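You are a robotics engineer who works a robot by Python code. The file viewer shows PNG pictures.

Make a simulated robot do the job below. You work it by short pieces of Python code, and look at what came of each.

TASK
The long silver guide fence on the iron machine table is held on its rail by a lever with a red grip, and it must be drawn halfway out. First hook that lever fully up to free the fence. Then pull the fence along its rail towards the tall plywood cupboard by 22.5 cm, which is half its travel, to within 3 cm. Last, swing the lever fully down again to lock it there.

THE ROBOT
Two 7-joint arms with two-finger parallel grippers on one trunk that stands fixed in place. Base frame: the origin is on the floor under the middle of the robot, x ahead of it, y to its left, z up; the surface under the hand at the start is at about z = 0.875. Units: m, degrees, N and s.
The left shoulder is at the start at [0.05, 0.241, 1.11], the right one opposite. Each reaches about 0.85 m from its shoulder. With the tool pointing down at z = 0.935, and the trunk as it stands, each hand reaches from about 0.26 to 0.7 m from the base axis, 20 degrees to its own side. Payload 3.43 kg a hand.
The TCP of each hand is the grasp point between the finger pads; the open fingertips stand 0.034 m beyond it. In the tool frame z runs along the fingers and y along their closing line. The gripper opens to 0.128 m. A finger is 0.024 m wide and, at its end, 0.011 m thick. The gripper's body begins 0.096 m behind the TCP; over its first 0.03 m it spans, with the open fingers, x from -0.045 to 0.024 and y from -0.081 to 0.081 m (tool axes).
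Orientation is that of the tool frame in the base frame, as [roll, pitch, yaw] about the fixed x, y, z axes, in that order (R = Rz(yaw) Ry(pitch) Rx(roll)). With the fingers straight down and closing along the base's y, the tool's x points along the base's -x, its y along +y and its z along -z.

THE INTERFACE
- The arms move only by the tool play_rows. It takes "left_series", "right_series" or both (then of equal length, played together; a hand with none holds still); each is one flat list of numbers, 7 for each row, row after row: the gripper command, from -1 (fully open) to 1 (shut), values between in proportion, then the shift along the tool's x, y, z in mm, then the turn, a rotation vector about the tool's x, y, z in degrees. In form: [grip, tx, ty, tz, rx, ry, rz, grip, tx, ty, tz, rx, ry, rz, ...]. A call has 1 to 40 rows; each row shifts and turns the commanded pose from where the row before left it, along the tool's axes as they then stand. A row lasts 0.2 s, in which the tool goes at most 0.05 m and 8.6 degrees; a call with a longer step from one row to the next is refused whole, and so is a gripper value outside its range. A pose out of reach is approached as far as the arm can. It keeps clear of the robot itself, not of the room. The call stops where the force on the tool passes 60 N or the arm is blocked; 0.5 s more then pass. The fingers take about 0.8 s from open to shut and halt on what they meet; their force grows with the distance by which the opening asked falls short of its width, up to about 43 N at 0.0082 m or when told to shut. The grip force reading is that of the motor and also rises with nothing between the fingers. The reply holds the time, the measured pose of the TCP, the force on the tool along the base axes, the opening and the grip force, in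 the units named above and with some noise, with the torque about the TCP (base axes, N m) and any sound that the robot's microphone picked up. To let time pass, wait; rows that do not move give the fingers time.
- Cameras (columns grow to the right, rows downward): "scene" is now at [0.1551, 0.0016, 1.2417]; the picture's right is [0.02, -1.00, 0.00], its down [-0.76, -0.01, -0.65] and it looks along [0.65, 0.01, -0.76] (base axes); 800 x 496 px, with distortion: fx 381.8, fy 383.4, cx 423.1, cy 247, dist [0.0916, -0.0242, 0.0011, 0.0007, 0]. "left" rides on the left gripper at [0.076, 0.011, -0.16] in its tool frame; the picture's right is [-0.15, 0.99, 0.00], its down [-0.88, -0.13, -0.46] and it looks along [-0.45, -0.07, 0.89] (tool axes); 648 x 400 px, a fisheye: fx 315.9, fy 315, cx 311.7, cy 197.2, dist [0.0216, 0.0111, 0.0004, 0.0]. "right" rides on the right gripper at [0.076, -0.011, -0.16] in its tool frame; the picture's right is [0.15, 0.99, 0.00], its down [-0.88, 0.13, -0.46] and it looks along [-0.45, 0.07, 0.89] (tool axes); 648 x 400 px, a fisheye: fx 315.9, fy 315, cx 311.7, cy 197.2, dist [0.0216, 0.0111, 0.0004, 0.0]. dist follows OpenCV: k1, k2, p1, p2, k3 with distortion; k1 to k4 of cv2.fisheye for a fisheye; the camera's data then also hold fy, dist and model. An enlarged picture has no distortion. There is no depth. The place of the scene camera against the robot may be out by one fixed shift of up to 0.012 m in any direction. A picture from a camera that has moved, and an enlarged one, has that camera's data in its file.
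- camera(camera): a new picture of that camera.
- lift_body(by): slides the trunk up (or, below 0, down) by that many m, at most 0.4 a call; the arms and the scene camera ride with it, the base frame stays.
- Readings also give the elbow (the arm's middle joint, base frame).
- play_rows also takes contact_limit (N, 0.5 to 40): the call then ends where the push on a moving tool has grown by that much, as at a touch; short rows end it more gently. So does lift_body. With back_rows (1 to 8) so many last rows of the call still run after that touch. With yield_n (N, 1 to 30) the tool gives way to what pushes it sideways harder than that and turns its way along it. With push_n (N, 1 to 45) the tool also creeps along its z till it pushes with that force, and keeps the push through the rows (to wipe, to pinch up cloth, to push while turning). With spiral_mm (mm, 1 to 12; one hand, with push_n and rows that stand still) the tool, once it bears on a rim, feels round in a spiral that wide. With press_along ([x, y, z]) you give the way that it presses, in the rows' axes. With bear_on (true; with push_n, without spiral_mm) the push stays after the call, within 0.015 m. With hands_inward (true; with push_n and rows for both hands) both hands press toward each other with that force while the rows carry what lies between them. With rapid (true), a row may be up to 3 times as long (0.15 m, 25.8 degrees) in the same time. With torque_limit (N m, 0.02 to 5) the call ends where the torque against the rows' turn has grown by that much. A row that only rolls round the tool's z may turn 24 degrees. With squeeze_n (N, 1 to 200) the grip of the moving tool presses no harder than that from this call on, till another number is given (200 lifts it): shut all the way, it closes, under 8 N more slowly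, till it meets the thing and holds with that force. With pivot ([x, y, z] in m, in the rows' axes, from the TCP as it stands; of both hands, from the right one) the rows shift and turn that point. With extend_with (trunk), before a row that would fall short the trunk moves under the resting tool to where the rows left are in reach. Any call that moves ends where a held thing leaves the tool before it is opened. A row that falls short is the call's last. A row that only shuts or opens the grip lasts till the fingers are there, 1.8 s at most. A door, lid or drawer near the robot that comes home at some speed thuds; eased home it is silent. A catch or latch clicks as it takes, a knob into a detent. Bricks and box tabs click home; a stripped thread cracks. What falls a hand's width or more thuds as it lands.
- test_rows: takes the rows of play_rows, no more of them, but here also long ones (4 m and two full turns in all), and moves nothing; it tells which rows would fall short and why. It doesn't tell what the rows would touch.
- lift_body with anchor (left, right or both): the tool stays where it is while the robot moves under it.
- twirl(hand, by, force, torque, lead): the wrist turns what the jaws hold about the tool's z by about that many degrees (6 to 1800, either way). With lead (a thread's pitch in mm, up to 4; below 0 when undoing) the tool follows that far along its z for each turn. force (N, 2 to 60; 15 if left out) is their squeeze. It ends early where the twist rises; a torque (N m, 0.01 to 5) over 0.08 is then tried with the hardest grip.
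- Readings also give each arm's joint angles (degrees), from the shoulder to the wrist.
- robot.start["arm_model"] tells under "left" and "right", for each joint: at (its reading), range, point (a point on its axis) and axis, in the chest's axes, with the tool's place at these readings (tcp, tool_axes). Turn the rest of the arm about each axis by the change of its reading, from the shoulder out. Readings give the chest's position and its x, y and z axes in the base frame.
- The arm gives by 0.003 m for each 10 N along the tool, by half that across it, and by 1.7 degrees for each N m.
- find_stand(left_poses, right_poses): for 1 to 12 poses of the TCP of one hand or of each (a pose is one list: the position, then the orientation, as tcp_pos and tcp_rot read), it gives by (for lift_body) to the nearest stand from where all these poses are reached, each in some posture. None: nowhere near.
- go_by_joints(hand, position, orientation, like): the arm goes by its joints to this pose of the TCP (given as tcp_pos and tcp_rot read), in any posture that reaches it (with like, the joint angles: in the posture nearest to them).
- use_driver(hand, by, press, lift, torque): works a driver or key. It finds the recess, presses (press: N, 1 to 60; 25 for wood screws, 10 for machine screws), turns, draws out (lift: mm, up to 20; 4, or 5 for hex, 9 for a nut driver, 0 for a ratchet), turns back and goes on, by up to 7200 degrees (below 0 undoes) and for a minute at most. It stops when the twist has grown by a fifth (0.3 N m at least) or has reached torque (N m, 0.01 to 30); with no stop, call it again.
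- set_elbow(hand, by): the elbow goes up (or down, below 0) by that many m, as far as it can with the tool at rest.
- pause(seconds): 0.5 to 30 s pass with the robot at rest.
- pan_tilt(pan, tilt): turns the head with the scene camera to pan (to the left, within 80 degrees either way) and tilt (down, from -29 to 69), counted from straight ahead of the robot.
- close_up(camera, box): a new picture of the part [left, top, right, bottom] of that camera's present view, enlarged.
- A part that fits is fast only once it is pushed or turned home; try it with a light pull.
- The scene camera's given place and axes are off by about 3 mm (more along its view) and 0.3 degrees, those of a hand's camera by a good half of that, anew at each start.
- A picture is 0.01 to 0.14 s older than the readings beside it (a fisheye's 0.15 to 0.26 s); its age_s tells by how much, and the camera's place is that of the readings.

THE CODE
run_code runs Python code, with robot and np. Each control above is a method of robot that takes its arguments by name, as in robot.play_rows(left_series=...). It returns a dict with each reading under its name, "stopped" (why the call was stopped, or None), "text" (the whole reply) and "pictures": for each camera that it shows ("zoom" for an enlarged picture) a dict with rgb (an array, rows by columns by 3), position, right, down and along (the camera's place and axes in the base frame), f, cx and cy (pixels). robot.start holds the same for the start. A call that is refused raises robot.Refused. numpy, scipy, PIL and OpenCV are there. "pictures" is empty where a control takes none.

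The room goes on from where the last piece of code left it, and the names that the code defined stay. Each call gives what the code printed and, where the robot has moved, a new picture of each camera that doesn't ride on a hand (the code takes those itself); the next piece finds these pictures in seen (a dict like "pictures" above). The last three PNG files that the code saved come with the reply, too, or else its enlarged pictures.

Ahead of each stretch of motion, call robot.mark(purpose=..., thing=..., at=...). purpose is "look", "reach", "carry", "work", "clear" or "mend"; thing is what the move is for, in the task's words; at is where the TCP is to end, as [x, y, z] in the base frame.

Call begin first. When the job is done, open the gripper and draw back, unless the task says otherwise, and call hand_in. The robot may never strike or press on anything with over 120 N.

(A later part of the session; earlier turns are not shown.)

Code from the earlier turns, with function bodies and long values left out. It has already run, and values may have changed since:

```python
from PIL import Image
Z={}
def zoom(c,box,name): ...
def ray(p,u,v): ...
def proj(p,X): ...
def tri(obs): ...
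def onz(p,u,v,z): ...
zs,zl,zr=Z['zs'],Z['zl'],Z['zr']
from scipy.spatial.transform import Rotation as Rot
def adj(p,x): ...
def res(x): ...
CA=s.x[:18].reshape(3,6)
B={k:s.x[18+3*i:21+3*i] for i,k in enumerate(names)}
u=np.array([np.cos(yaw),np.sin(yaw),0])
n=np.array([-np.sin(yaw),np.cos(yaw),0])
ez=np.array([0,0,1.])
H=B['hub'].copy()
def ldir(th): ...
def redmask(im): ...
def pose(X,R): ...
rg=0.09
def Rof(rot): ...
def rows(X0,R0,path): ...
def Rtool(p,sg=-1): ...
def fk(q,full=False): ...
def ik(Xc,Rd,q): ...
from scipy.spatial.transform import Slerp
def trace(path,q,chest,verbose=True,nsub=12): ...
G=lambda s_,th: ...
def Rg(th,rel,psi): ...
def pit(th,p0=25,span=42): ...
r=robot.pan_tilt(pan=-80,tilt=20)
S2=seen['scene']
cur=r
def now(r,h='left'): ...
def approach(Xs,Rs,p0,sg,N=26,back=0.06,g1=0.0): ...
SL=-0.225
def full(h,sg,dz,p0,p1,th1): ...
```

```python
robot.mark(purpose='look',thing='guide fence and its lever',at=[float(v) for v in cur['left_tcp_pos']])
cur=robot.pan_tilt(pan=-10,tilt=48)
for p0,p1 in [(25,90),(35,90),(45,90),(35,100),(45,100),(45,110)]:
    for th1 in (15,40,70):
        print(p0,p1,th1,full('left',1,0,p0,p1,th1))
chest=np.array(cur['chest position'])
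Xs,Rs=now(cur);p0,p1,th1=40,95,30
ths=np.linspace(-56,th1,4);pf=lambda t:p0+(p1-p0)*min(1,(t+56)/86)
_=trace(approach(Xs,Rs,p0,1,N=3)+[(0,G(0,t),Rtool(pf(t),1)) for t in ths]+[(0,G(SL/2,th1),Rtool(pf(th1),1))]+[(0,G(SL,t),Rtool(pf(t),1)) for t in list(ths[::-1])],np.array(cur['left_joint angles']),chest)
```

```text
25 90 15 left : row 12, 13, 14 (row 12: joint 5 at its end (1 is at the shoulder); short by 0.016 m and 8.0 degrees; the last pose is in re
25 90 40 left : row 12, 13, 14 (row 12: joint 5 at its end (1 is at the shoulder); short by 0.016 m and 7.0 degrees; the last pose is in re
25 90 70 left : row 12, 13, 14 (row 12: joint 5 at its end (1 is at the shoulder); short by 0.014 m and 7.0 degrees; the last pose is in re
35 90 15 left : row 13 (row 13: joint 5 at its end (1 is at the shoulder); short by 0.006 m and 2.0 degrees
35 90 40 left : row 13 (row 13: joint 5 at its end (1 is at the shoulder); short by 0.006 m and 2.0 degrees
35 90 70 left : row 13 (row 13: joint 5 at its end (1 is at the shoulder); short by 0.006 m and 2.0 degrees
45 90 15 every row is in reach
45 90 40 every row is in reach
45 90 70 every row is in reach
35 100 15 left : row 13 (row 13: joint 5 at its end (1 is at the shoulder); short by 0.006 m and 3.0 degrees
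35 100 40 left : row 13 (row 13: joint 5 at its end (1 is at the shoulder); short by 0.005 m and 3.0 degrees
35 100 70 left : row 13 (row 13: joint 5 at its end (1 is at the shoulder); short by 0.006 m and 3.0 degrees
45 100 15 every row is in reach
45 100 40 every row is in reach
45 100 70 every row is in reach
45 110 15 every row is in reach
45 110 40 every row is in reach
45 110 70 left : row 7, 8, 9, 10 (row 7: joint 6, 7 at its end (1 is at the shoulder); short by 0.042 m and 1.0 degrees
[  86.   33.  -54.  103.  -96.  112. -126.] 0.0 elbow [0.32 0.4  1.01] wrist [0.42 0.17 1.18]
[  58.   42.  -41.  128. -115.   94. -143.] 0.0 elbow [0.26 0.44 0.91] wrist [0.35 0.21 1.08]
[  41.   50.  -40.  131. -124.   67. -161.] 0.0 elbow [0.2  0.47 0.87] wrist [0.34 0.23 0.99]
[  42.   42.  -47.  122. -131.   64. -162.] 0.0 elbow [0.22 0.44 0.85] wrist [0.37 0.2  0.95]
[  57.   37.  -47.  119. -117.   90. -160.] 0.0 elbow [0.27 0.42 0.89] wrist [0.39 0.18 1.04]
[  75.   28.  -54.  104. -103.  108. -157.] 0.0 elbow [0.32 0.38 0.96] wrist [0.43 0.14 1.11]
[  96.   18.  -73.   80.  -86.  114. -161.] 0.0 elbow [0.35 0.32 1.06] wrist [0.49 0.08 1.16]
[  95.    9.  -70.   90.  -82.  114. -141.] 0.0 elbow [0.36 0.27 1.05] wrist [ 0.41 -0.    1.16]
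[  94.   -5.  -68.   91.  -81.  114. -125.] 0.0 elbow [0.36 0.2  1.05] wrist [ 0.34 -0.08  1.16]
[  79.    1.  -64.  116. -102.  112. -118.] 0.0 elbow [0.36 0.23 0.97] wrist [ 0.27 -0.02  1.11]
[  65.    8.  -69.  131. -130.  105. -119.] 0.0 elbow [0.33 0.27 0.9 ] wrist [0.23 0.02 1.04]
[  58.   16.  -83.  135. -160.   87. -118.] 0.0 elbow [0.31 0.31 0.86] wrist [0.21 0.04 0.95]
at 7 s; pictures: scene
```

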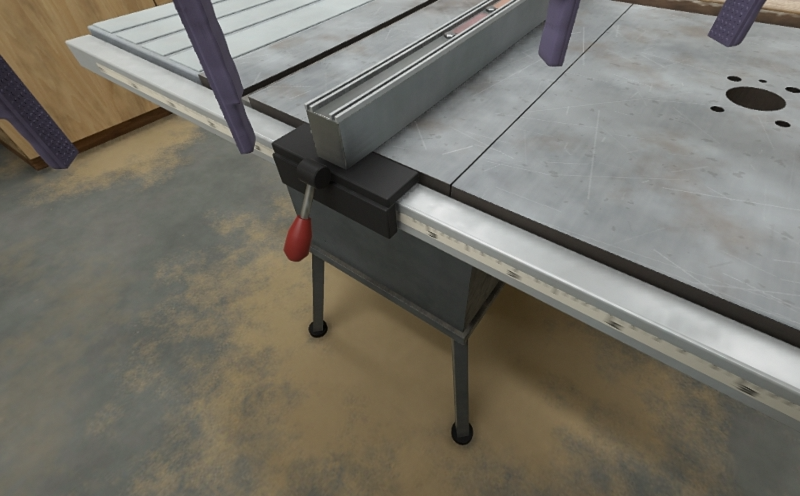

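```python
S3=seen['scene']
zoom('scene',[255,95,470,270],'zs6')
def pit(th): return 50+42*np.tanh((th+56)/42) if th>-56 else 50+(th+56)
Xs,Rs=now(cur)
path=approach(Xs,Rs,50,1,N=11,back=0.06,g1=0.0)
rw=rows(Xs,Rs,path)
A=np.array(rw).reshape(-1,7);print(np.linalg.norm(A[:,1:4],axis=1).max(),np.linalg.norm(A[:,4:],axis=1).max())
t=robot.test_rows(left_series=rw)['text'];print(t)
assert 'every row' in t
robot.mark(purpose='reach',thing='lever with a red grip',at=[float(v) for v in G(0,-56)])
cur=robot.play_rows(left_series=rw);print(cur['text'])
pl=robot.camera(camera='left')['pictures']['left'];Image.fromarray(pl['rgb']).resize((1296,800),Image.LANCZOS).save('l1.png')
zoom('left',[200,60,420,280],'zl2')
```

```text
zs6 {'position': array([ 0.1555, -0.0151,  1.1542]), 'right': array([-0.1746, -0.9846,  0.    ]), 'down': array([-0.7323,  0.1299, -0.6685]), 'along': array([ 0.6582, -0.1167, -0.7438]), 'f': 1106.7, 'cx': 571.9, 'cy': 432.9, 'age_s': 0.032, 'rgb': (499, 800, 3)}
19.926235761100436 6.707164044032315
every row is in reach
time: 9.3
left_tcp_pos: [0.472, 0.099, 0.85]
left_tcp_rot: [179.9, 39.8, 135.4]
left_force: [0.2, 0.3, 0.1]
left_ft_torque: [0.03, -0.01, 0.01]
left_opening: 0.064
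left_grip_force: 0.0
left_joint angles: [85.4, 54.1, -82.5, 125.2, -109.4, 59.4, -149.1]
left_elbow: [0.247, 0.4833, 1.0064]
right_tcp_pos: [0.4462, -0.2424, 1.057]
right_tcp_rot: [180.0, 0.1, 179.8]
right_force: [-0.7, 0.7, -0.3]
right_ft_torque: [0.0, 0.01, 0.03]
right_opening: 0.1281
right_grip_force: 0.0
right_joint angles: [123.9, 41.1, -89.0, 83.5, -65.5, 115.2, -131.8]
right_elbow: [0.2547, -0.4301, 1.1569]
left joints allow a turn about the tool's z of: [20.0, -360.0]
trunk travel left (down, up): [-0.191, 0.21]
chest position: [-0.0007, 0.001, 1.0197]
chest axes: [[1.0, 0.0, 0.0], [0.0, 1.0, -0.0001], [0.0, 0.0001, 1.0]]
head pan, tilt: [-10.0, 48.1]
zl2 {'position': array([0.3655, 0.2192, 0.9222]), 'right': array([0.7742, 0.626 , 0.0941]), 'down': array([ 0.1823, -0.3628,  0.9139]), 'along': array([ 0.6061, -0.6904, -0.3949]), 'f': 839.8, 'cx': 329.3, 'cy': 409.2, 'age_s': 0.229, 'rgb': (648, 648, 3)}
at 9 s; pictures: scene, zs6.png, l1.png, zl2.png
```

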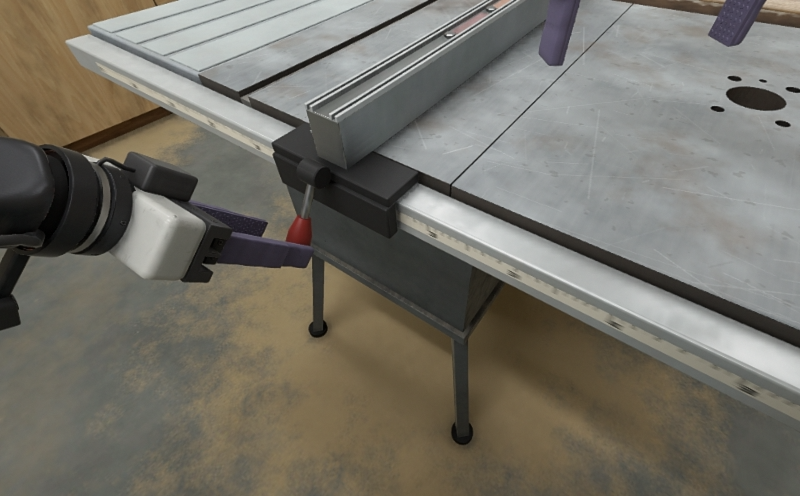

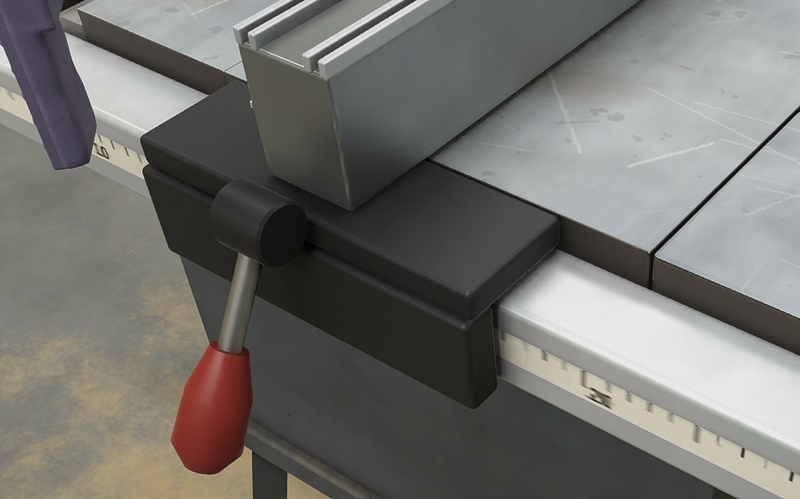

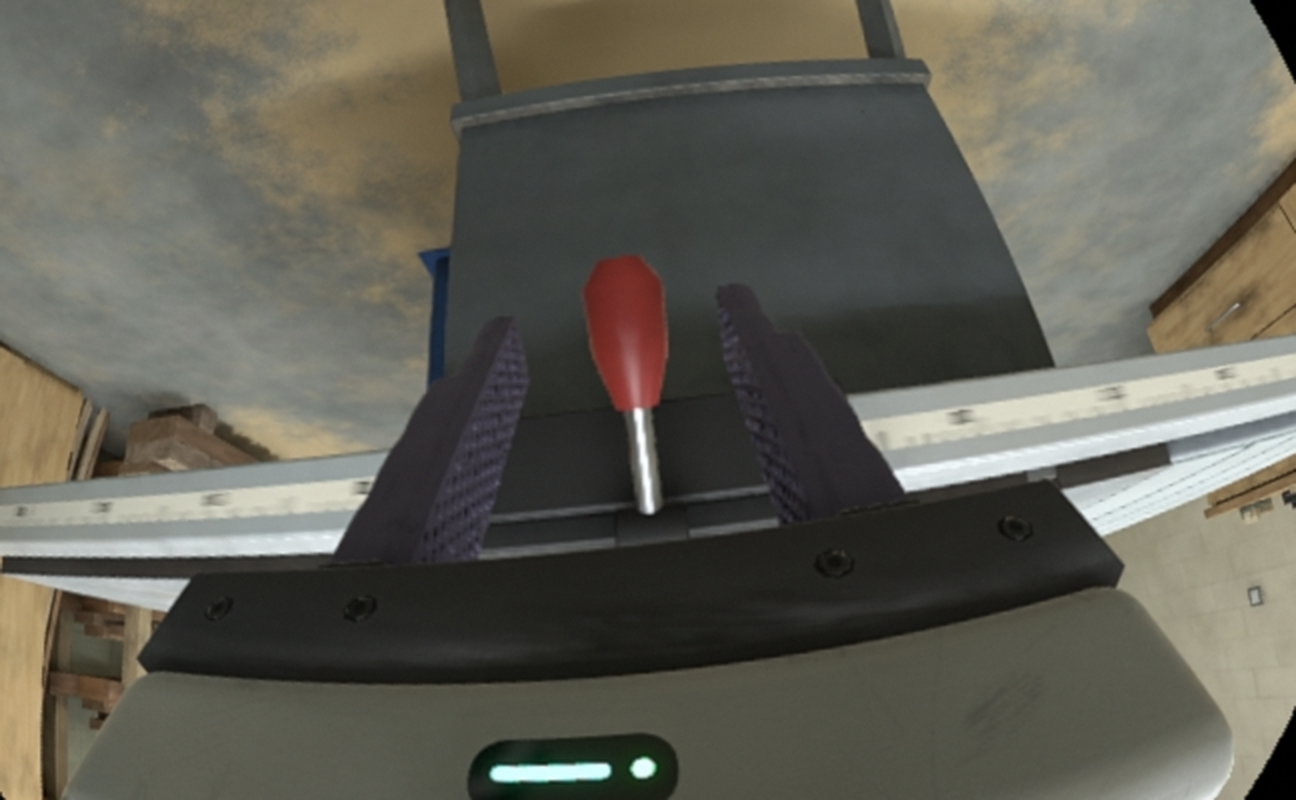

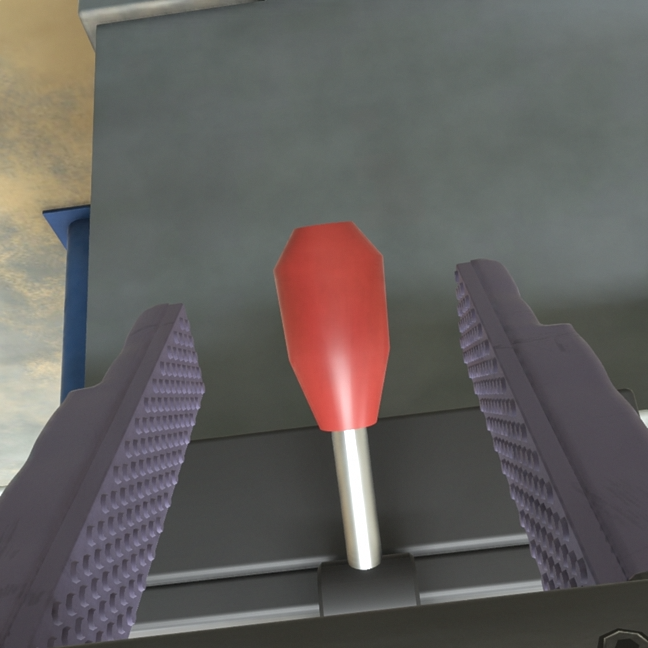

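```python
zl2=Z['zl2'];zs6=adj(Z['zs6'],CA[0]);zs5=adj(Z['zs5'],CA[0])
a_s,a_l,a_r=adj(zs,CA[0]),adj(zl,CA[1]),adj(zr,CA[2])
def loc(X): d=X-H;return np.array([d@u,d@n,d[2]])*1000
for nm,X in [('neck',B['neck']),('hub',H),('g',G(0,-56)),('tip',H+0.11*ldir(-56))]: print(nm,proj(zl2,X),proj(zs6,X),proj(zs5,X))
X,e=tri([(zl2,349,424),(a_s,291,338),(a_l,438,233),(a_r,411,279),(zs6,230,349),(zs5,246,341)]);print(loc(X),e)
X,e=tri([(a_s,338,223),(a_l,375,335),(a_r,393,382),(zs6,258,223),(zs5,302,222)]);print(loc(X),e)
for px in [(349,424),(339,355),(329,264),(323,227),(365,560)]:
    o,d=ray(zl2,*px);N_=ldir(34);X=o+d*((H-o)@N_)/(d@N_);print(px,loc(X),(X-H)@ldir(-56))
print(loc(now(cur)[0]),loc(path[-1][1]))
```

```text
neck [346.5036 416.9678] [235.0509 348.3331] [246.5416 339.4867]
hub [373.8578 598.4075] [264.4428 223.0853] [303.0372 220.8001]
g [330.0868 291.1515] [215.1841 423.986 ] [209.103  413.3221]
tip [319.4817 216.7081] [205.0091 465.4849] [188.8589 454.8132]
[ -0.5109  30.9393 -44.5742] [1.5, 0.7, 0.5, 0.9, 1.6, 0.9]
[0.4341 0.525  0.0155] [0.2, 0.9, 0.8, 1.8, 0.5]
(349, 424) [ -0.03    29.4217 -43.6195] 0.05261465381366744
(339, 355) [ -0.0768  40.4362 -59.9492] 0.07231177802816112
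(329, 264) [  0.7201  54.385  -80.6291] 0.09725629741973935
(323, 227) [  0.5198  59.9393 -88.8636] 0.10718892617358595
(365, 560) [ -0.9993   6.7453 -10.0003] 0.012062587709304273
[  0.0045  87.5593 -26.9872] [ -0.      88.8946 -28.6507]
at 9 s; pictures: none, as the robot has not moved
```

```python
rg=0.086
H=H+0.0004*n+0.0003*ez
Xs,Rs=now(cur);Xg=G(0,-56);Rq=Rtool(50,1)
path=[(g,Xs+(Xg-Xs)*s_,Rq) for g,s_ in [(0,0.2),(0.05,0.5),(0.1,0.8),(0.15,1.0)]]+[(1,Xg,Rq)]*3
cur=robot.play_rows(left_series=rows(Xs,Rs,path),squeeze_n=30)
def rep(r):
    X,R=now(r);L=loc(X);th=np.degrees(np.arctan2(L[2],L[1]));F=np.array(r['left_force']);M=np.array(r['left_ft_torque'])
    print('t',r['time'],'stopped',r['stopped'],'loc',L.round(1),'th %.1f r %.1f p %.1f'%(th,np.hypot(L[1],L[2]),np.degrees(np.arctan2(-R[2,2],-R[:,2]@n))),'F u/rad/tan',np.round([F@u,F@ldir(th),F@ldir(th+90)],1),'M u/n/z',np.round([M@u,M@n,M[2]],2),'open',r['left_opening'],r['left_grip_force'],r['left_joint angles'],[l for l in r['text'].split('\n') if 'sound' in l or 'hear' in l])
    return th
rep(cur)
_=zoom('left',[200,120,420,300],'zl3')
```

```text
t 12.0 stopped None loc [  1.2  50.4 -73.9] th -55.7 r 89.5 p 49.9 F u/rad/tan [ 3.  -0.5 -0.7] M u/n/z [-0.04 -0.11 -0.05] open 0.0292 25.4 [81.3, 47.4, -86.8, 118.2, -117.3, 54.8, -147.4] []
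zl3 {'position': array([0.3907, 0.1943, 0.8754]), 'right': array([0.7734, 0.6259, 0.1004]), 'down': array([ 0.1753, -0.3634,  0.915 ]), 'along': array([ 0.6092, -0.69  , -0.3907]), 'f': 864.3, 'cx': 329.2, 'cy': 284.3, 'age_s': 0.225, 'rgb': (648, 648, 3)}
at 12 s; pictures: scene, zl3.png
```

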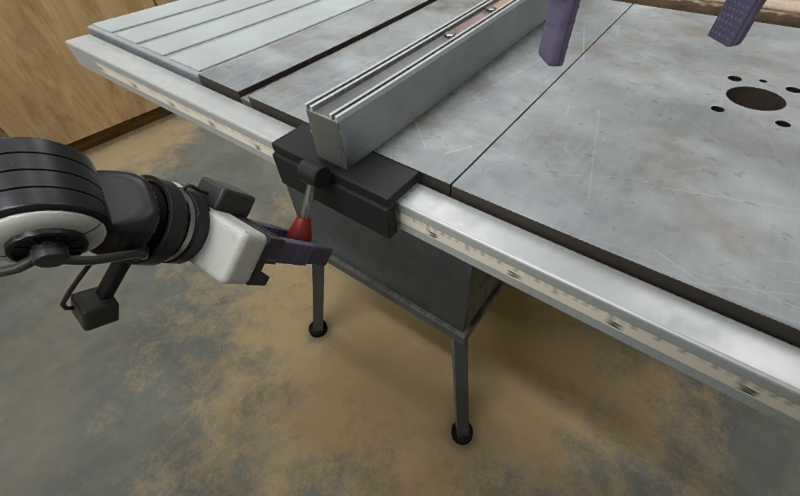

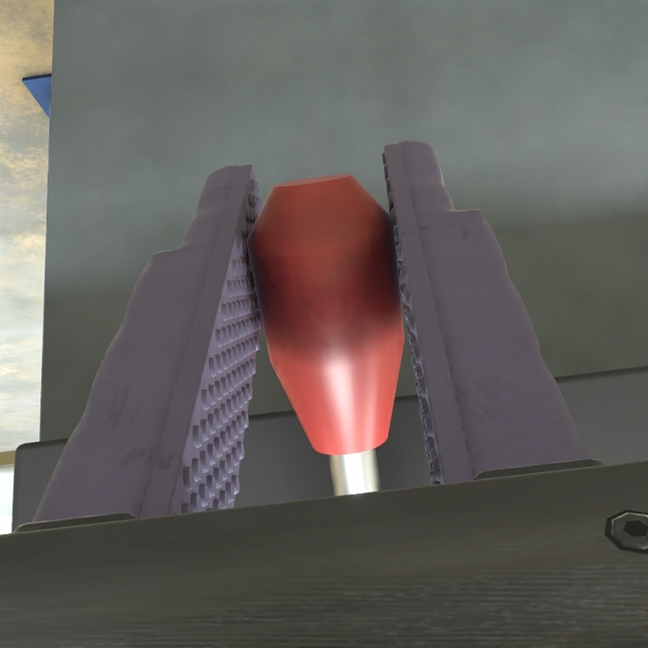

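```python
def arc(r,th_to,rad=None,step=3.0,du=0.0):
    X,R=now(r);L=loc(X)/1000;th=np.degrees(np.arctan2(L[2],L[1]));r0=np.hypot(L[1],L[2]);rad=rad or r0
    N=max(1,int(np.ceil(abs(th_to-th)/step)));out=[]
    for k in range(1,N+1):
        t=th+(th_to-th)*k/N
        out.append((1,H+(L[0]+du*k/N)*u+(r0+(rad-r0)*k/N)*ldir(t),Rot.from_rotvec(u*np.radians(pit(t)-pit(th))).as_matrix()@R))
    return rows(X,R,out),out[-1][1]
assert np.allclose(Rot.from_rotvec(u*np.radians(10)).as_matrix()@Rtool(50,1),Rtool(60,1))
rw,Xe=arc(cur,-3,rad=0.089)
robot.mark(purpose='work',thing='lever with a red grip',at=[float(v) for v in Xe])
cur=robot.play_rows(left_series=rw,contact_limit=20);rep(cur);print(cur['text'][:300])
_=zoom('left',[200,120,420,300],'zl3');_=zoom('scene',[170,70,430,270],'zs7')
```

```text
t 16.1 stopped None loc [ 1.6 90.1 -6. ] th -3.8 r 90.3 p 85.8 F u/rad/tan [ 3.   9.4 -4.8] M u/n/z [ 0.07  0.04 -0.01] open 0.0293 26.0 [98.6, 30.2, -85.5, 96.2, -82.9, 94.1, -157.8] []
time: 16.1
left_tcp_pos: [0.471, 0.1022, 0.8713]
left_tcp_rot: [-179.7, 4.2, 135.5]
left_force: [-4.4, 8.5, -5.4]
left_ft_torque: [0.02, 0.08, -0.01]
left_opening: 0.0293
left_grip_force: 26.0
left_joint angles: [98.6, 30.2, -85.5, 96.2, -82.9, 94.1, -157.8]
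left_elbow: [0.3261, 0.3783, 1.0633]
righ
zl3 {'position': array([0.4171, 0.1727, 1.0242]), 'right': array([0.7971, 0.6037, 0.0048]), 'down': array([ 0.515 , -0.6842,  0.5165]), 'along': array([ 0.3151, -0.4091, -0.8563]), 'f': 864.3, 'cx': 329.2, 'cy': 284.3, 'age_s': 0.201, 'rgb': (648, 648, 3)}
zs7 {'position': array([ 0.1554, -0.0143,  1.1541]), 'right': array([-0.1745, -0.9847,  0.0009]), 'down': array([-0.7323,  0.1292, -0.6686]), 'along': array([ 0.6582, -0.1173, -0.7436]), 'f': 970.8, 'cx': 702.8, 'cy': 440.8, 'age_s': 0.032, 'rgb': (499, 800, 3)}
at 16 s; pictures: scene, zl3.png, zs7.png
```

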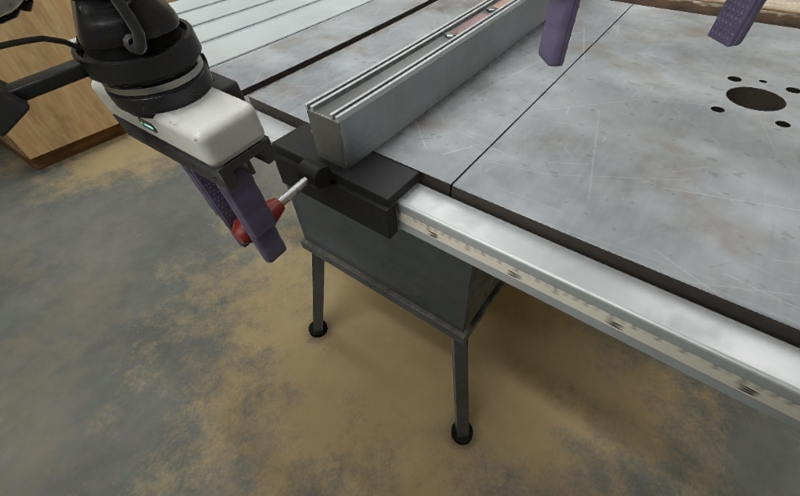

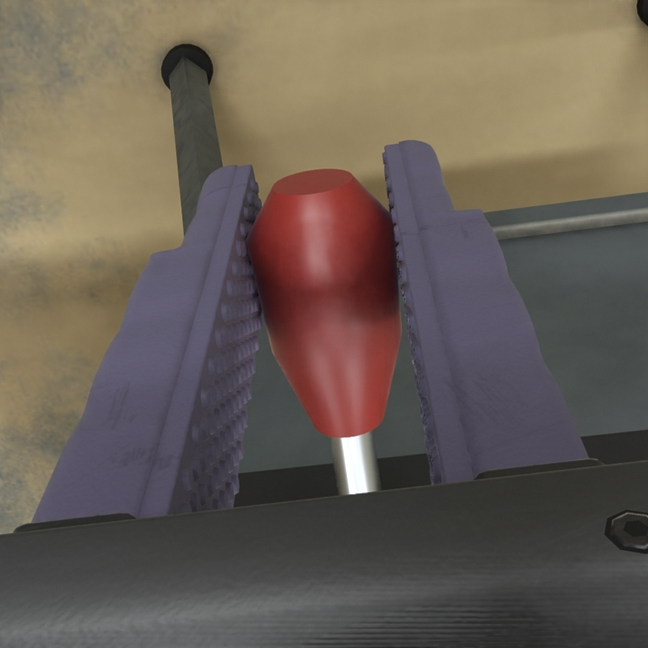

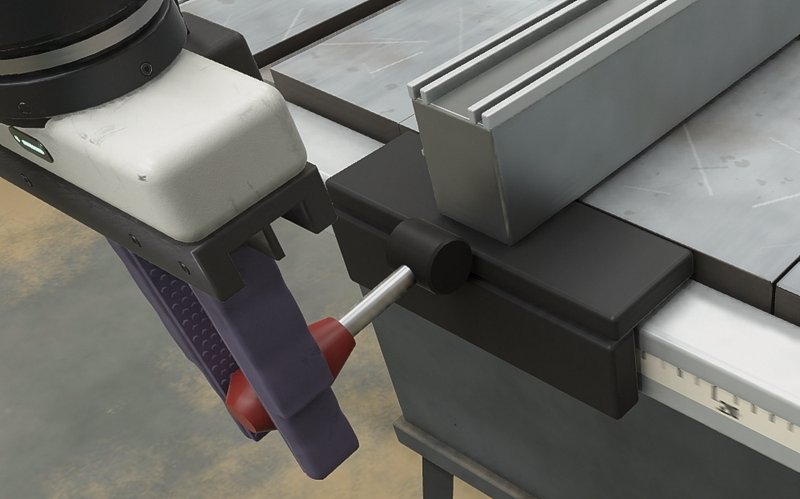

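```python
def arc(r,th_to,dr=0.0,step=3.0,du=0.0):
    X,R=now(r);L=loc(X)/1000;th=np.degrees(np.arctan2(L[2],L[1]));r0=np.hypot(L[1],L[2])
    N=max(1,int(np.ceil(abs(th_to-th)/step)));out=[]
    for k in range(1,N+1):
        t=th+(th_to-th)*k/N;w=min(1,k/min(4,N))
        out.append((1,H+(L[0]+du*w)*u+(r0+dr*w)*ldir(t),Rot.from_rotvec(u*np.radians(pit(t)-pit(th))).as_matrix()@R))
    return rows(X,R,out),out[-1][1]
rw,Xe=arc(cur,45,dr=0.0015,du=0.0004,step=2.5)
robot.mark(purpose='work',thing='lever with a red grip',at=[float(v) for v in Xe])
cur=robot.play_rows(left_series=rw,contact_limit=12);rep(cur);print(cur['text'][:400])
_=zoom('left',[200,120,420,300],'zl3');_=zoom('scene',[170,70,430,270],'zs7')
```

```text
t 18.9 stopped stopped in row 11 (left hand): the force on the tool changed by as much as was asked; the commanded pose now lies on the row's line, as far along as the tool got loc [ 0.7 88.  27.9] th 17.6 r 92.3 p 90.4 F u/rad/tan [ 0.6  5.7 -2.4] M u/n/z [-0.02 -0.04 -0.01] open 0.0292 26.0 [102.0, 25.8, -84.4, 88.9, -78.8, 101.1, -159.8] []
time: 18.9
left_tcp_pos: [0.4719, 0.1001, 0.9052]
left_tcp_rot: [-179.6, -0.4, 135.3]
left_force: [-4.0, 4.7, -0.6]
left_ft_torque: [0.01, -0.04, -0.01]
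left_opening: 0.0292
left_grip_force: 26.0
left_joint angles: [102.0, 25.8, -84.4, 88.9, -78.8, 101.1, -159.8]
left_elbow: [0.3304, 0.3563, 1.0809]
right_tcp_pos: [0.447, -0.2415, 1.0566]
right_tcp_rot: [180.0, 0.2, 179.9]
right_force: [0.0, -0.5,
zl3 {'position': array([0.4279, 0.1625, 1.065 ]), 'right': array([ 0.8   ,  0.6   , -0.0077]), 'down': array([ 0.5377, -0.7113,  0.4527]), 'along': array([ 0.2661, -0.3663, -0.8916]), 'f': 864.3, 'cx': 329.2, 'cy': 284.3, 'age_s': 0.229, 'rgb': (648, 648, 3)}
zs7 {'position': array([ 0.1552, -0.0147,  1.1542]), 'right': array([-0.1745, -0.9847,  0.0004]), 'down': array([-0.7321,  0.1295, -0.6687]), 'along': array([ 0.6584, -0.117 , -0.7435]), 'f': 970.8, 'cx': 702.8, 'cy': 440.8, 'age_s': 0.027, 'rgb': (499, 800, 3)}
at 19 s; pictures: scene, zl3.png, zs7.png
```

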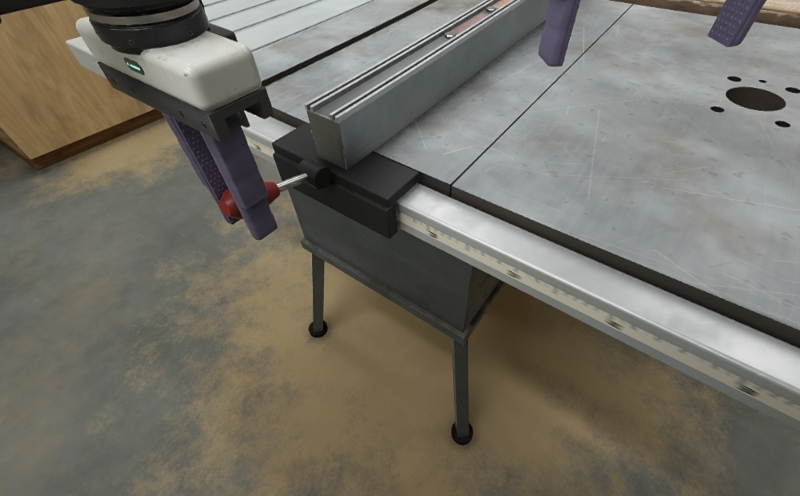

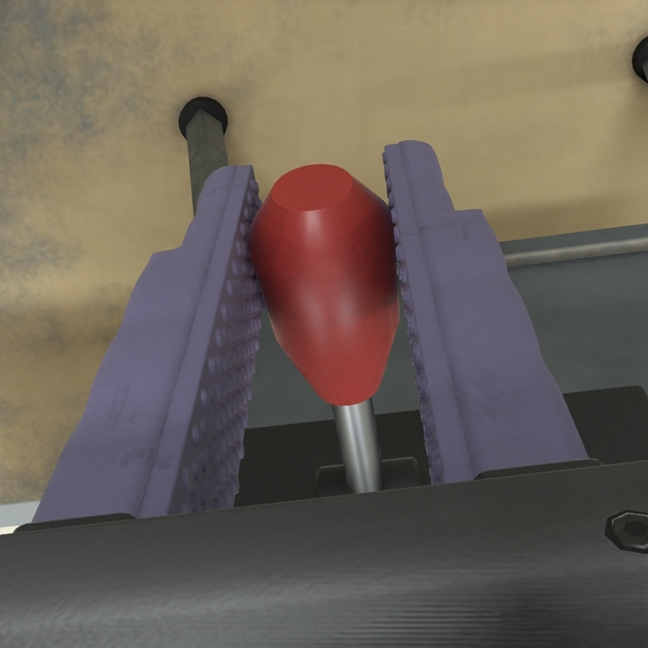

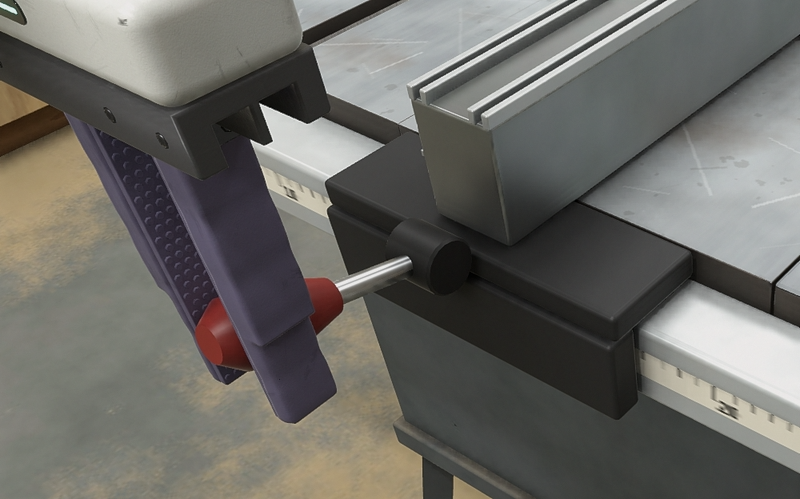

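```python
def lever_angle(p,s_=0.0,guess=18):
    # rod centre line in an enlarged scene picture
    return None
prev=Z['zs7']
th=rep(cur)
rw,Xe=arc(cur,th+2.6,dr=0.0008,step=1.3)
cur=robot.play_rows(left_series=rw+[1,0,0,0,0,0,0]*2);rep(cur)
_=zoom('scene',[170,70,430,270],'zs7')
for p in (prev,Z['zs7']):
    m=redmask(p['rgb']);ys,xs=np.nonzero(m[:,:260]);print(xs.mean(),ys.mean(),xs.min(),ys.max())
```

```text
t 18.9 stopped stopped in row 11 (left hand): the force on the tool changed by as much as was asked; the commanded pose now lies on the row's line, as far along as the tool got loc [ 0.7 88.  27.9] th 17.6 r 92.3 p 90.4 F u/rad/tan [ 0.6  5.7 -2.4] M u/n/z [-0.02 -0.04 -0.01] open 0.0292 26.0 [102.0, 25.8, -84.4, 88.9, -78.8, 101.1, -159.8] []
t 19.9 stopped None loc [ 0.6 87.9 27.9] th 17.6 r 92.3 p 90.4 F u/rad/tan [ 0.9  5.9 -7.4] M u/n/z [-0.01  0.08  0.07] open 0.0292 25.5 [102.0, 25.7, -84.4, 88.9, -78.7, 101.1, -159.8] []
zs7 {'position': array([ 0.1554, -0.0145,  1.154 ]), 'right': array([-0.1745, -0.9847,  0.0007]), 'down': array([-0.7323,  0.1293, -0.6685]), 'along': array([ 0.6582, -0.1172, -0.7437]), 'f': 970.8, 'cx': 702.8, 'cy': 440.8, 'age_s': 0.042, 'rgb': (499, 800, 3)}
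217.60929095354524 336.38777506112467 0 366
218.3176700930005 336.3852178169359 2 365
at 20 s; pictures: scene, zs7.png
```

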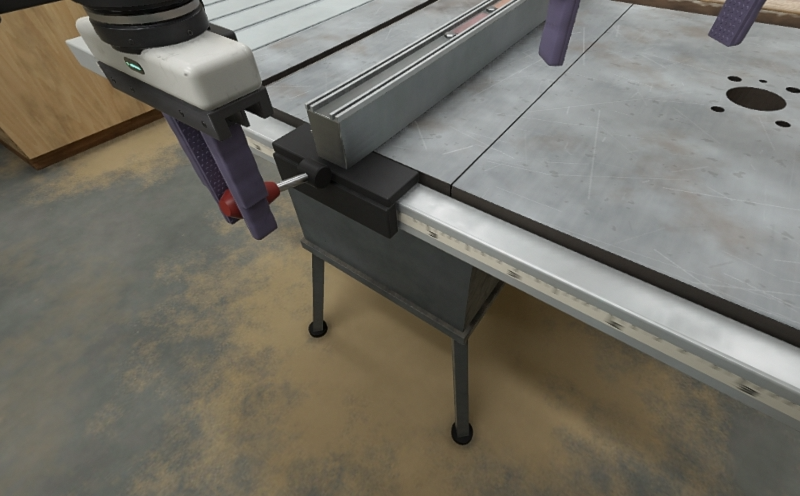

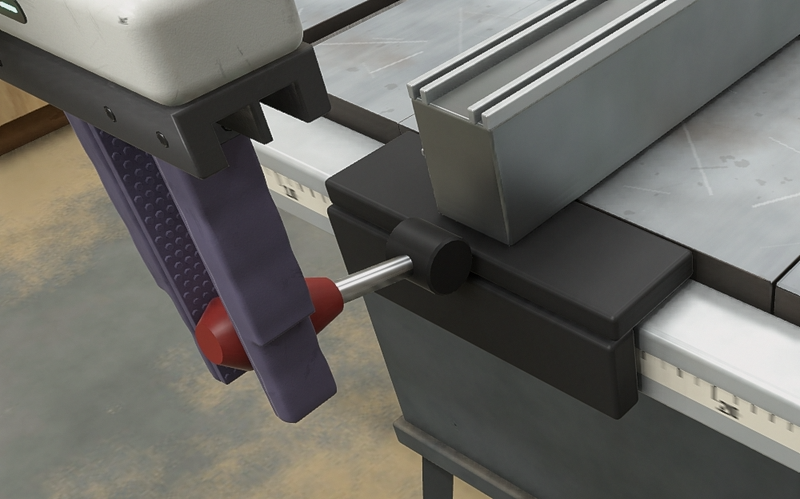

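```python
rw,Xe=arc(cur,17.6+5,dr=0.0005,step=1.0)
cur=robot.play_rows(left_series=rw+[1,0,0,0,0,0,0]*2,contact_limit=12);rep(cur)
```

```text
t 21.5 stopped stopped in row 6 (left hand): the force on the tool changed by as much as was asked; the commanded pose now lies on the row's line, as far along as the tool got loc [ 0.6 88.  27.6] th 17.4 r 92.2 p 90.9 F u/rad/tan [ 3.1  2.1 -1.1] M u/n/z [-0.04 -0.03 -0.02] open 0.0292 25.6 [101.9, 25.4, -84.4, 88.5, -78.7, 101.6, -159.9] []
at 22 s; pictures: scene
```

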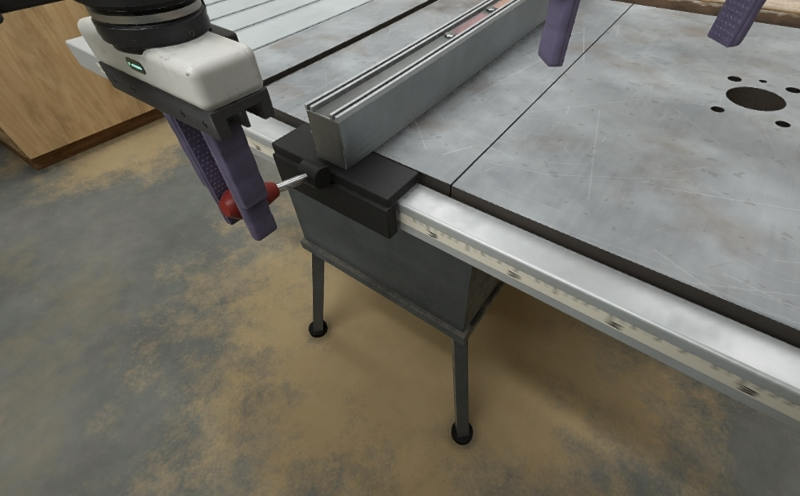

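```python
yaw=np.radians(45.45)
u=np.array([np.cos(yaw),np.sin(yaw),0]); n=np.array([-np.sin(yaw),np.cos(yaw),0])
Xs,Rs=now(cur);Xslide0=Xs.copy()
st=np.r_[1.5,3,4.5,np.ones(34)*6,4.5,3,1.5];st=np.cumsum(st)/st.sum()*0.226
path=[(1,Xs-s_*u+ldir(107.5)*0.003*min(1,(k+1)/2),Rs) for k,s_ in enumerate(st)]
rw=rows(Xs,Rs,path)
t=robot.test_rows(left_series=rw)['text'];print(t);assert 'every row' in t
robot.mark(purpose='work',thing='long silver guide fence',at=[float(v) for v in path[-1][1]])
cur=robot.play_rows(left_series=rw,contact_limit=28);rep(cur);print(cur['text'])
pl=robot.camera(camera='left')['pictures']['left'];Image.fromarray(pl['rgb']).resize((1296,800),Image.LANCZOS).save('l1.png')
pr=robot.camera(camera='right')['pictures']['right'];Image.fromarray(pr['rgb']).resize((1296,800),Image.LANCZOS).save('r1.png')
```

```text
every row is in reach
t 31.1 stopped None loc [-221.    89.5   28.5] th 17.7 r 93.9 p 91.3 F u/rad/tan [ 6.3  0.5 -8.8] M u/n/z [-0.01  0.05  0.02] open 0.0292 26.0 [105.4, 2.7, -81.7, 100.2, -71.9, 96.4, -125.0] []
time: 31.1
left_tcp_pos: [0.3155, -0.0567, 0.9058]
left_tcp_rot: [-179.7, -1.3, 135.3]
left_force: [2.2, 6.7, -8.2]
left_ft_torque: [-0.04, 0.03, 0.02]
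left_opening: 0.0292
left_grip_force: 26.0
left_joint angles: [105.4, 2.7, -81.7, 100.2, -71.9, 96.4, -125.0]
left_elbow: [0.3496, 0.2328, 1.1019]
right_tcp_pos: [0.4476, -0.2414, 1.0563]
right_tcp_rot: [180.0, 0.1, 179.9]
right_force: [0.0, 0.5, 0.3]
right_ft_torque: [0.02, 0.03, 0.01]
right_opening: 0.1281
right_grip_force: 0.0
right_joint angles: [123.9, 41.1, -89.0, 83.5, -65.6, 115.2, -131.7]
right_elbow: [0.2562, -0.4293, 1.1568]
left joints allow a turn about the tool's z of: [50.0, -340.0]
trunk travel left (down, up): [-0.191, 0.21]
chest position: [0.0006, 0.0005, 1.02]
chest axes: [[1.0, 0.0, -0.0005], [0.0, 1.0, -0.0005], [0.0005, 0.0005, 1.0]]
head pan, tilt: [-10.0, 48.1]
at 31 s; pictures: scene, l1.png, r1.png
```

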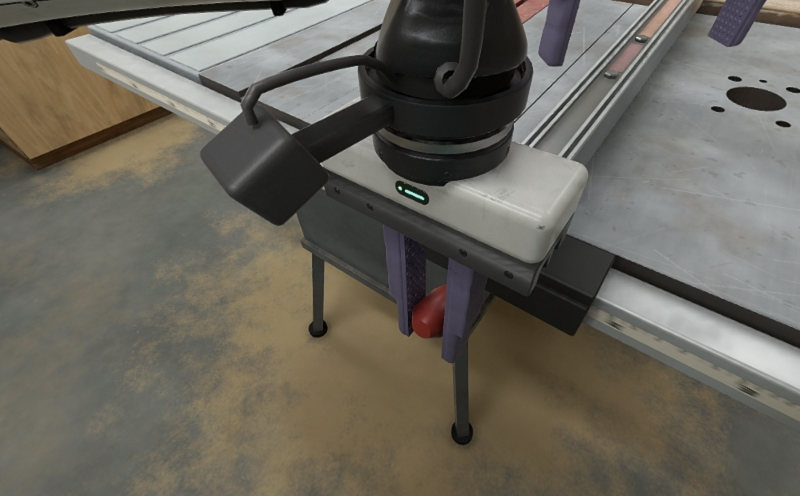

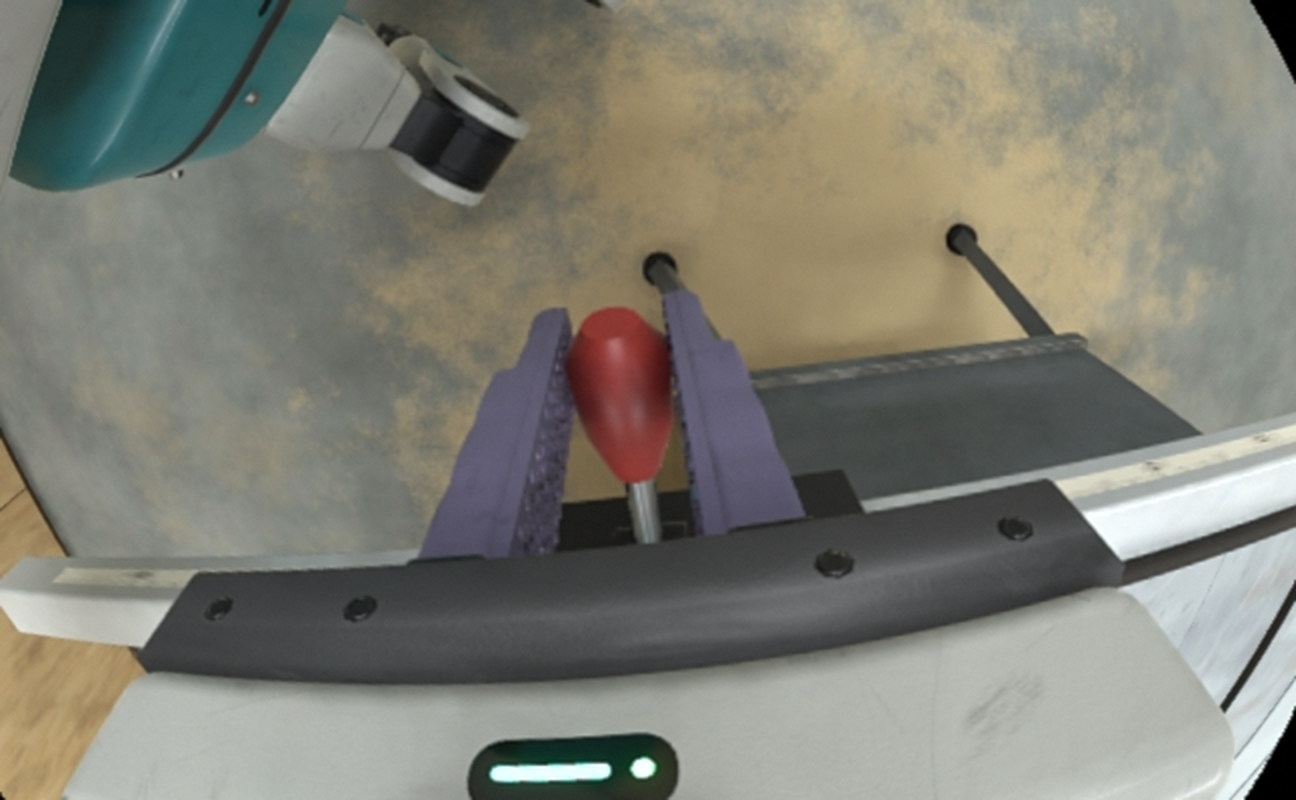

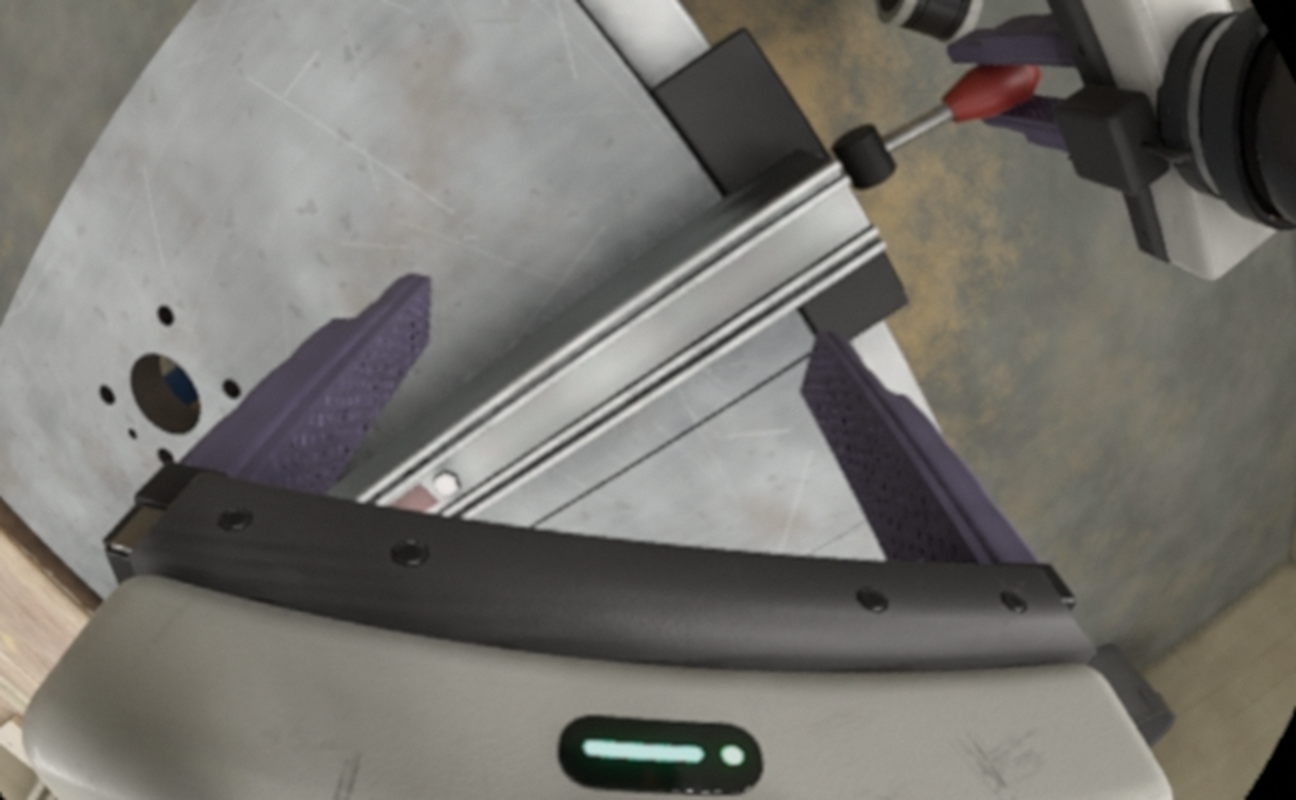

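```python
a=onz(adj(S3,CA[0]),418,171,0.873);b=onz(adj(seen['scene'],CA[0]),614,255,0.873);d=(b-a)@u;print('fence moved',d,(b-a)@n)
assert abs(d+0.225)<0.012
X,R=now(cur);L=loc(X)/1000
Hc=H+L[0]*u+0.0015*n+0.0006*ez
rf=lambda t:np.interp(t,[-56,-4,17.5],[0.0895,0.0908,0.0922])
ths=np.r_[np.linspace(17.5,-50,25)[1:],np.linspace(-50,-66,11)[1:]]
path=[(1,Hc+rf(t)*ldir(t)+0.002*u*min(1,(k+1)/4)-0.003*ldir(107.5)*min(1,(k+1)/6),Rot.from_rotvec(u*np.radians(pit(t)-pit(17.5))).as_matrix()@R) for k,t in enumerate(ths)]
rw=rows(X,R,path)
t=robot.test_rows(left_series=rw)['text'];print(t);assert 'every row' in t
robot.mark(purpose='work',thing='lever with a red grip',at=[float(v) for v in Hc+0.0895*ldir(-56)])
cur=robot.play_rows(left_series=rw,contact_limit=26);rep(cur);print(cur['text'][:400])
_=zoom('right',[320,0,560,160],'zr2');_=zoom('left',[200,120,420,300],'zl3')
```

```text
fence moved -0.22788220943530516 0.0014197801346294324
every row is in reach
t 38.3 stopped stopped in row 33 (left hand): the force on the tool changed by as much as was asked; the commanded pose now lies on the row's line, as far along as the tool got loc [-223.8   51.3  -73.4] th -55.0 r 89.5 p 45.2 F u/rad/tan [2.  1.7 3.6] M u/n/z [-0.01  0.12 -0.12] open 0.0293 26.1 [91.2, 14.1, -101.9, 133.9, -142.6, 73.1, -94.0] []
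time: 38.3
left_tcp_pos: [0.3407, -0.0855, 0.8039]
left_tcp_rot: [-180.0, 44.8, 134.9]
left_force: [-1.4, 4.2, 0.7]
left_ft_torque: [-0.09, 0.08, -0.12]
left_opening: 0.0293
left_grip_force: 26.1
left_joint angles: [91.2, 14.1, -101.9, 133.9, -142.6, 73.1, -94.0]
left_elbow: [0.3545, 0.2987, 1.022]
right_tcp_pos: [0.447, -0.2416, 1.0567]
right_tcp_rot: [180.0, 0.1, 179.8]
right_force: [-0.3, 0.0, 
zr2 {'position': array([ 0.3702, -0.2535,  1.2165]), 'right': array([-0.1459,  0.9893,  0.001 ]), 'down': array([0.8801, 0.1292, 0.4568]), 'along': array([ 0.4517,  0.0675, -0.8896]), 'f': 575.1, 'cx': -15.4, 'cy': 622.0, 'age_s': 0.218, 'rgb': (648, 648, 3)}
zl3 {'position': array([0.2305, 0.0408, 0.8647]), 'right': array([0.7734, 0.6255, 0.1033]), 'down': array([ 0.1225, -0.3074,  0.9437]), 'along': array([ 0.6219, -0.7172, -0.3143]), 'f': 864.3, 'cx': 329.2, 'cy': 284.3, 'age_s': 0.212, 'rgb': (648, 648, 3)}
at 38 s; pictures: scene, zr2.png, zl3.png
```

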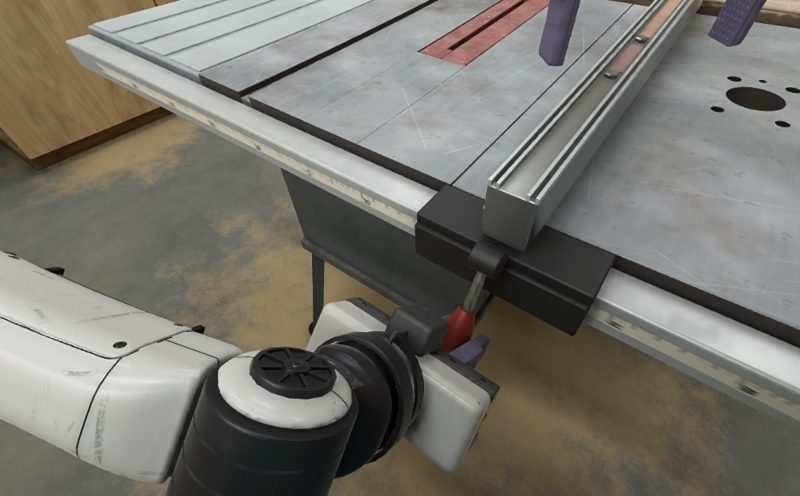

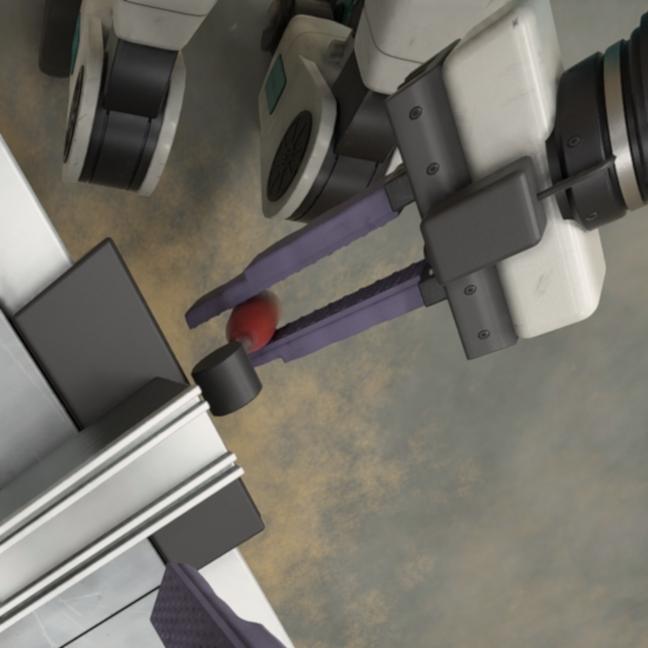

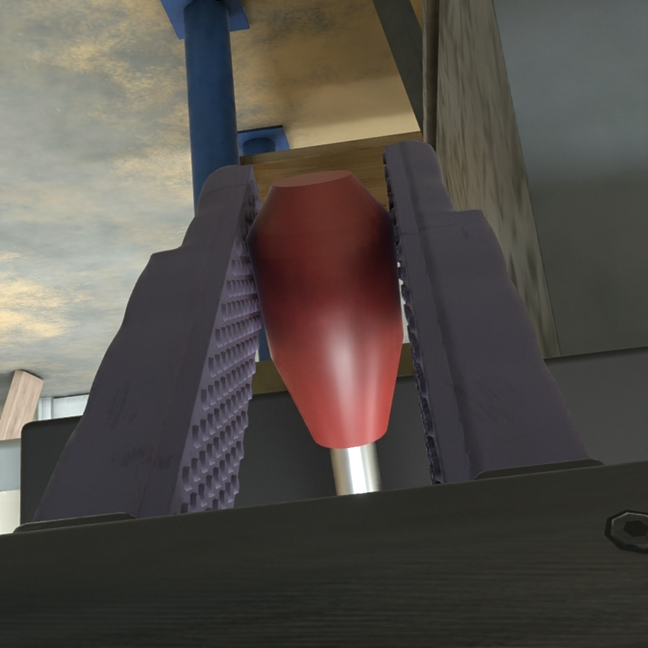

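```python
X,R=now(cur)
C1=X+0.06*ldir(55);Xe=X+0.09*n+0.17*ez+0.13*u;C2=X+0.075*n+0.13*ez+0.02*u
sl=Slerp([0,1],Rot.from_matrix([R,Rtool(75,1)]))
path=[(-0.2,X,R)]
for t in np.linspace(0,1,12)[1:]:
    s_=min(1,0.4*t+0.6*(3*t*t-2*t**3))
    path.append((-0.2-0.8*min(1,t*1.5),(1-s_)**3*X+3*(1-s_)**2*s_*C1+3*(1-s_)*s_**2*C2+s_**3*Xe,sl(s_).as_matrix()))
rw=rows(X,R,path);rw[1:7]=[0]*6
t=robot.test_rows(left_series=rw)['text'];print(t);assert 'every row' in t
robot.mark(purpose='clear',thing='lever with a red grip',at=[float(v) for v in Xe])
cur=robot.play_rows(left_series=rw);rep(cur)
_=zoom('scene',[395,170,640,385],'zs8');_=zoom('right',[320,0,560,160],'zr2')
```

```text
every row is in reach
t 42.2 stopped None loc [-93.4 141.9  92.7] th 33.2 r 169.5 p 74.2 F u/rad/tan [-0.6 -0.4  0.6] M u/n/z [0.01 0.02 0.01] open 0.1258 0.0 [109.7, 35.0, -75.0, 118.0, -73.4, 93.0, -137.4] []
zs8 {'position': array([ 0.1554, -0.0152,  1.1541]), 'right': array([-0.1745, -0.9847, -0.0001]), 'down': array([-0.7324,  0.1298, -0.6684]), 'along': array([ 0.6582, -0.1166, -0.7438]), 'f': 898.6, 'cx': 184.5, 'cy': 179.7, 'age_s': 0.057, 'rgb': (499, 800, 3)}
zr2 {'position': array([ 0.3704, -0.254 ,  1.2162]), 'right': array([-0.1458,  0.9893,  0.0015]), 'down': array([0.8801, 0.129 , 0.4569]), 'along': array([ 0.4517,  0.0679, -0.8895]), 'f': 575.1, 'cx': -15.4, 'cy': 622.0, 'age_s': 0.231, 'rgb': (648, 648, 3)}
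at 42 s; pictures: scene, zs8.png, zr2.png
```

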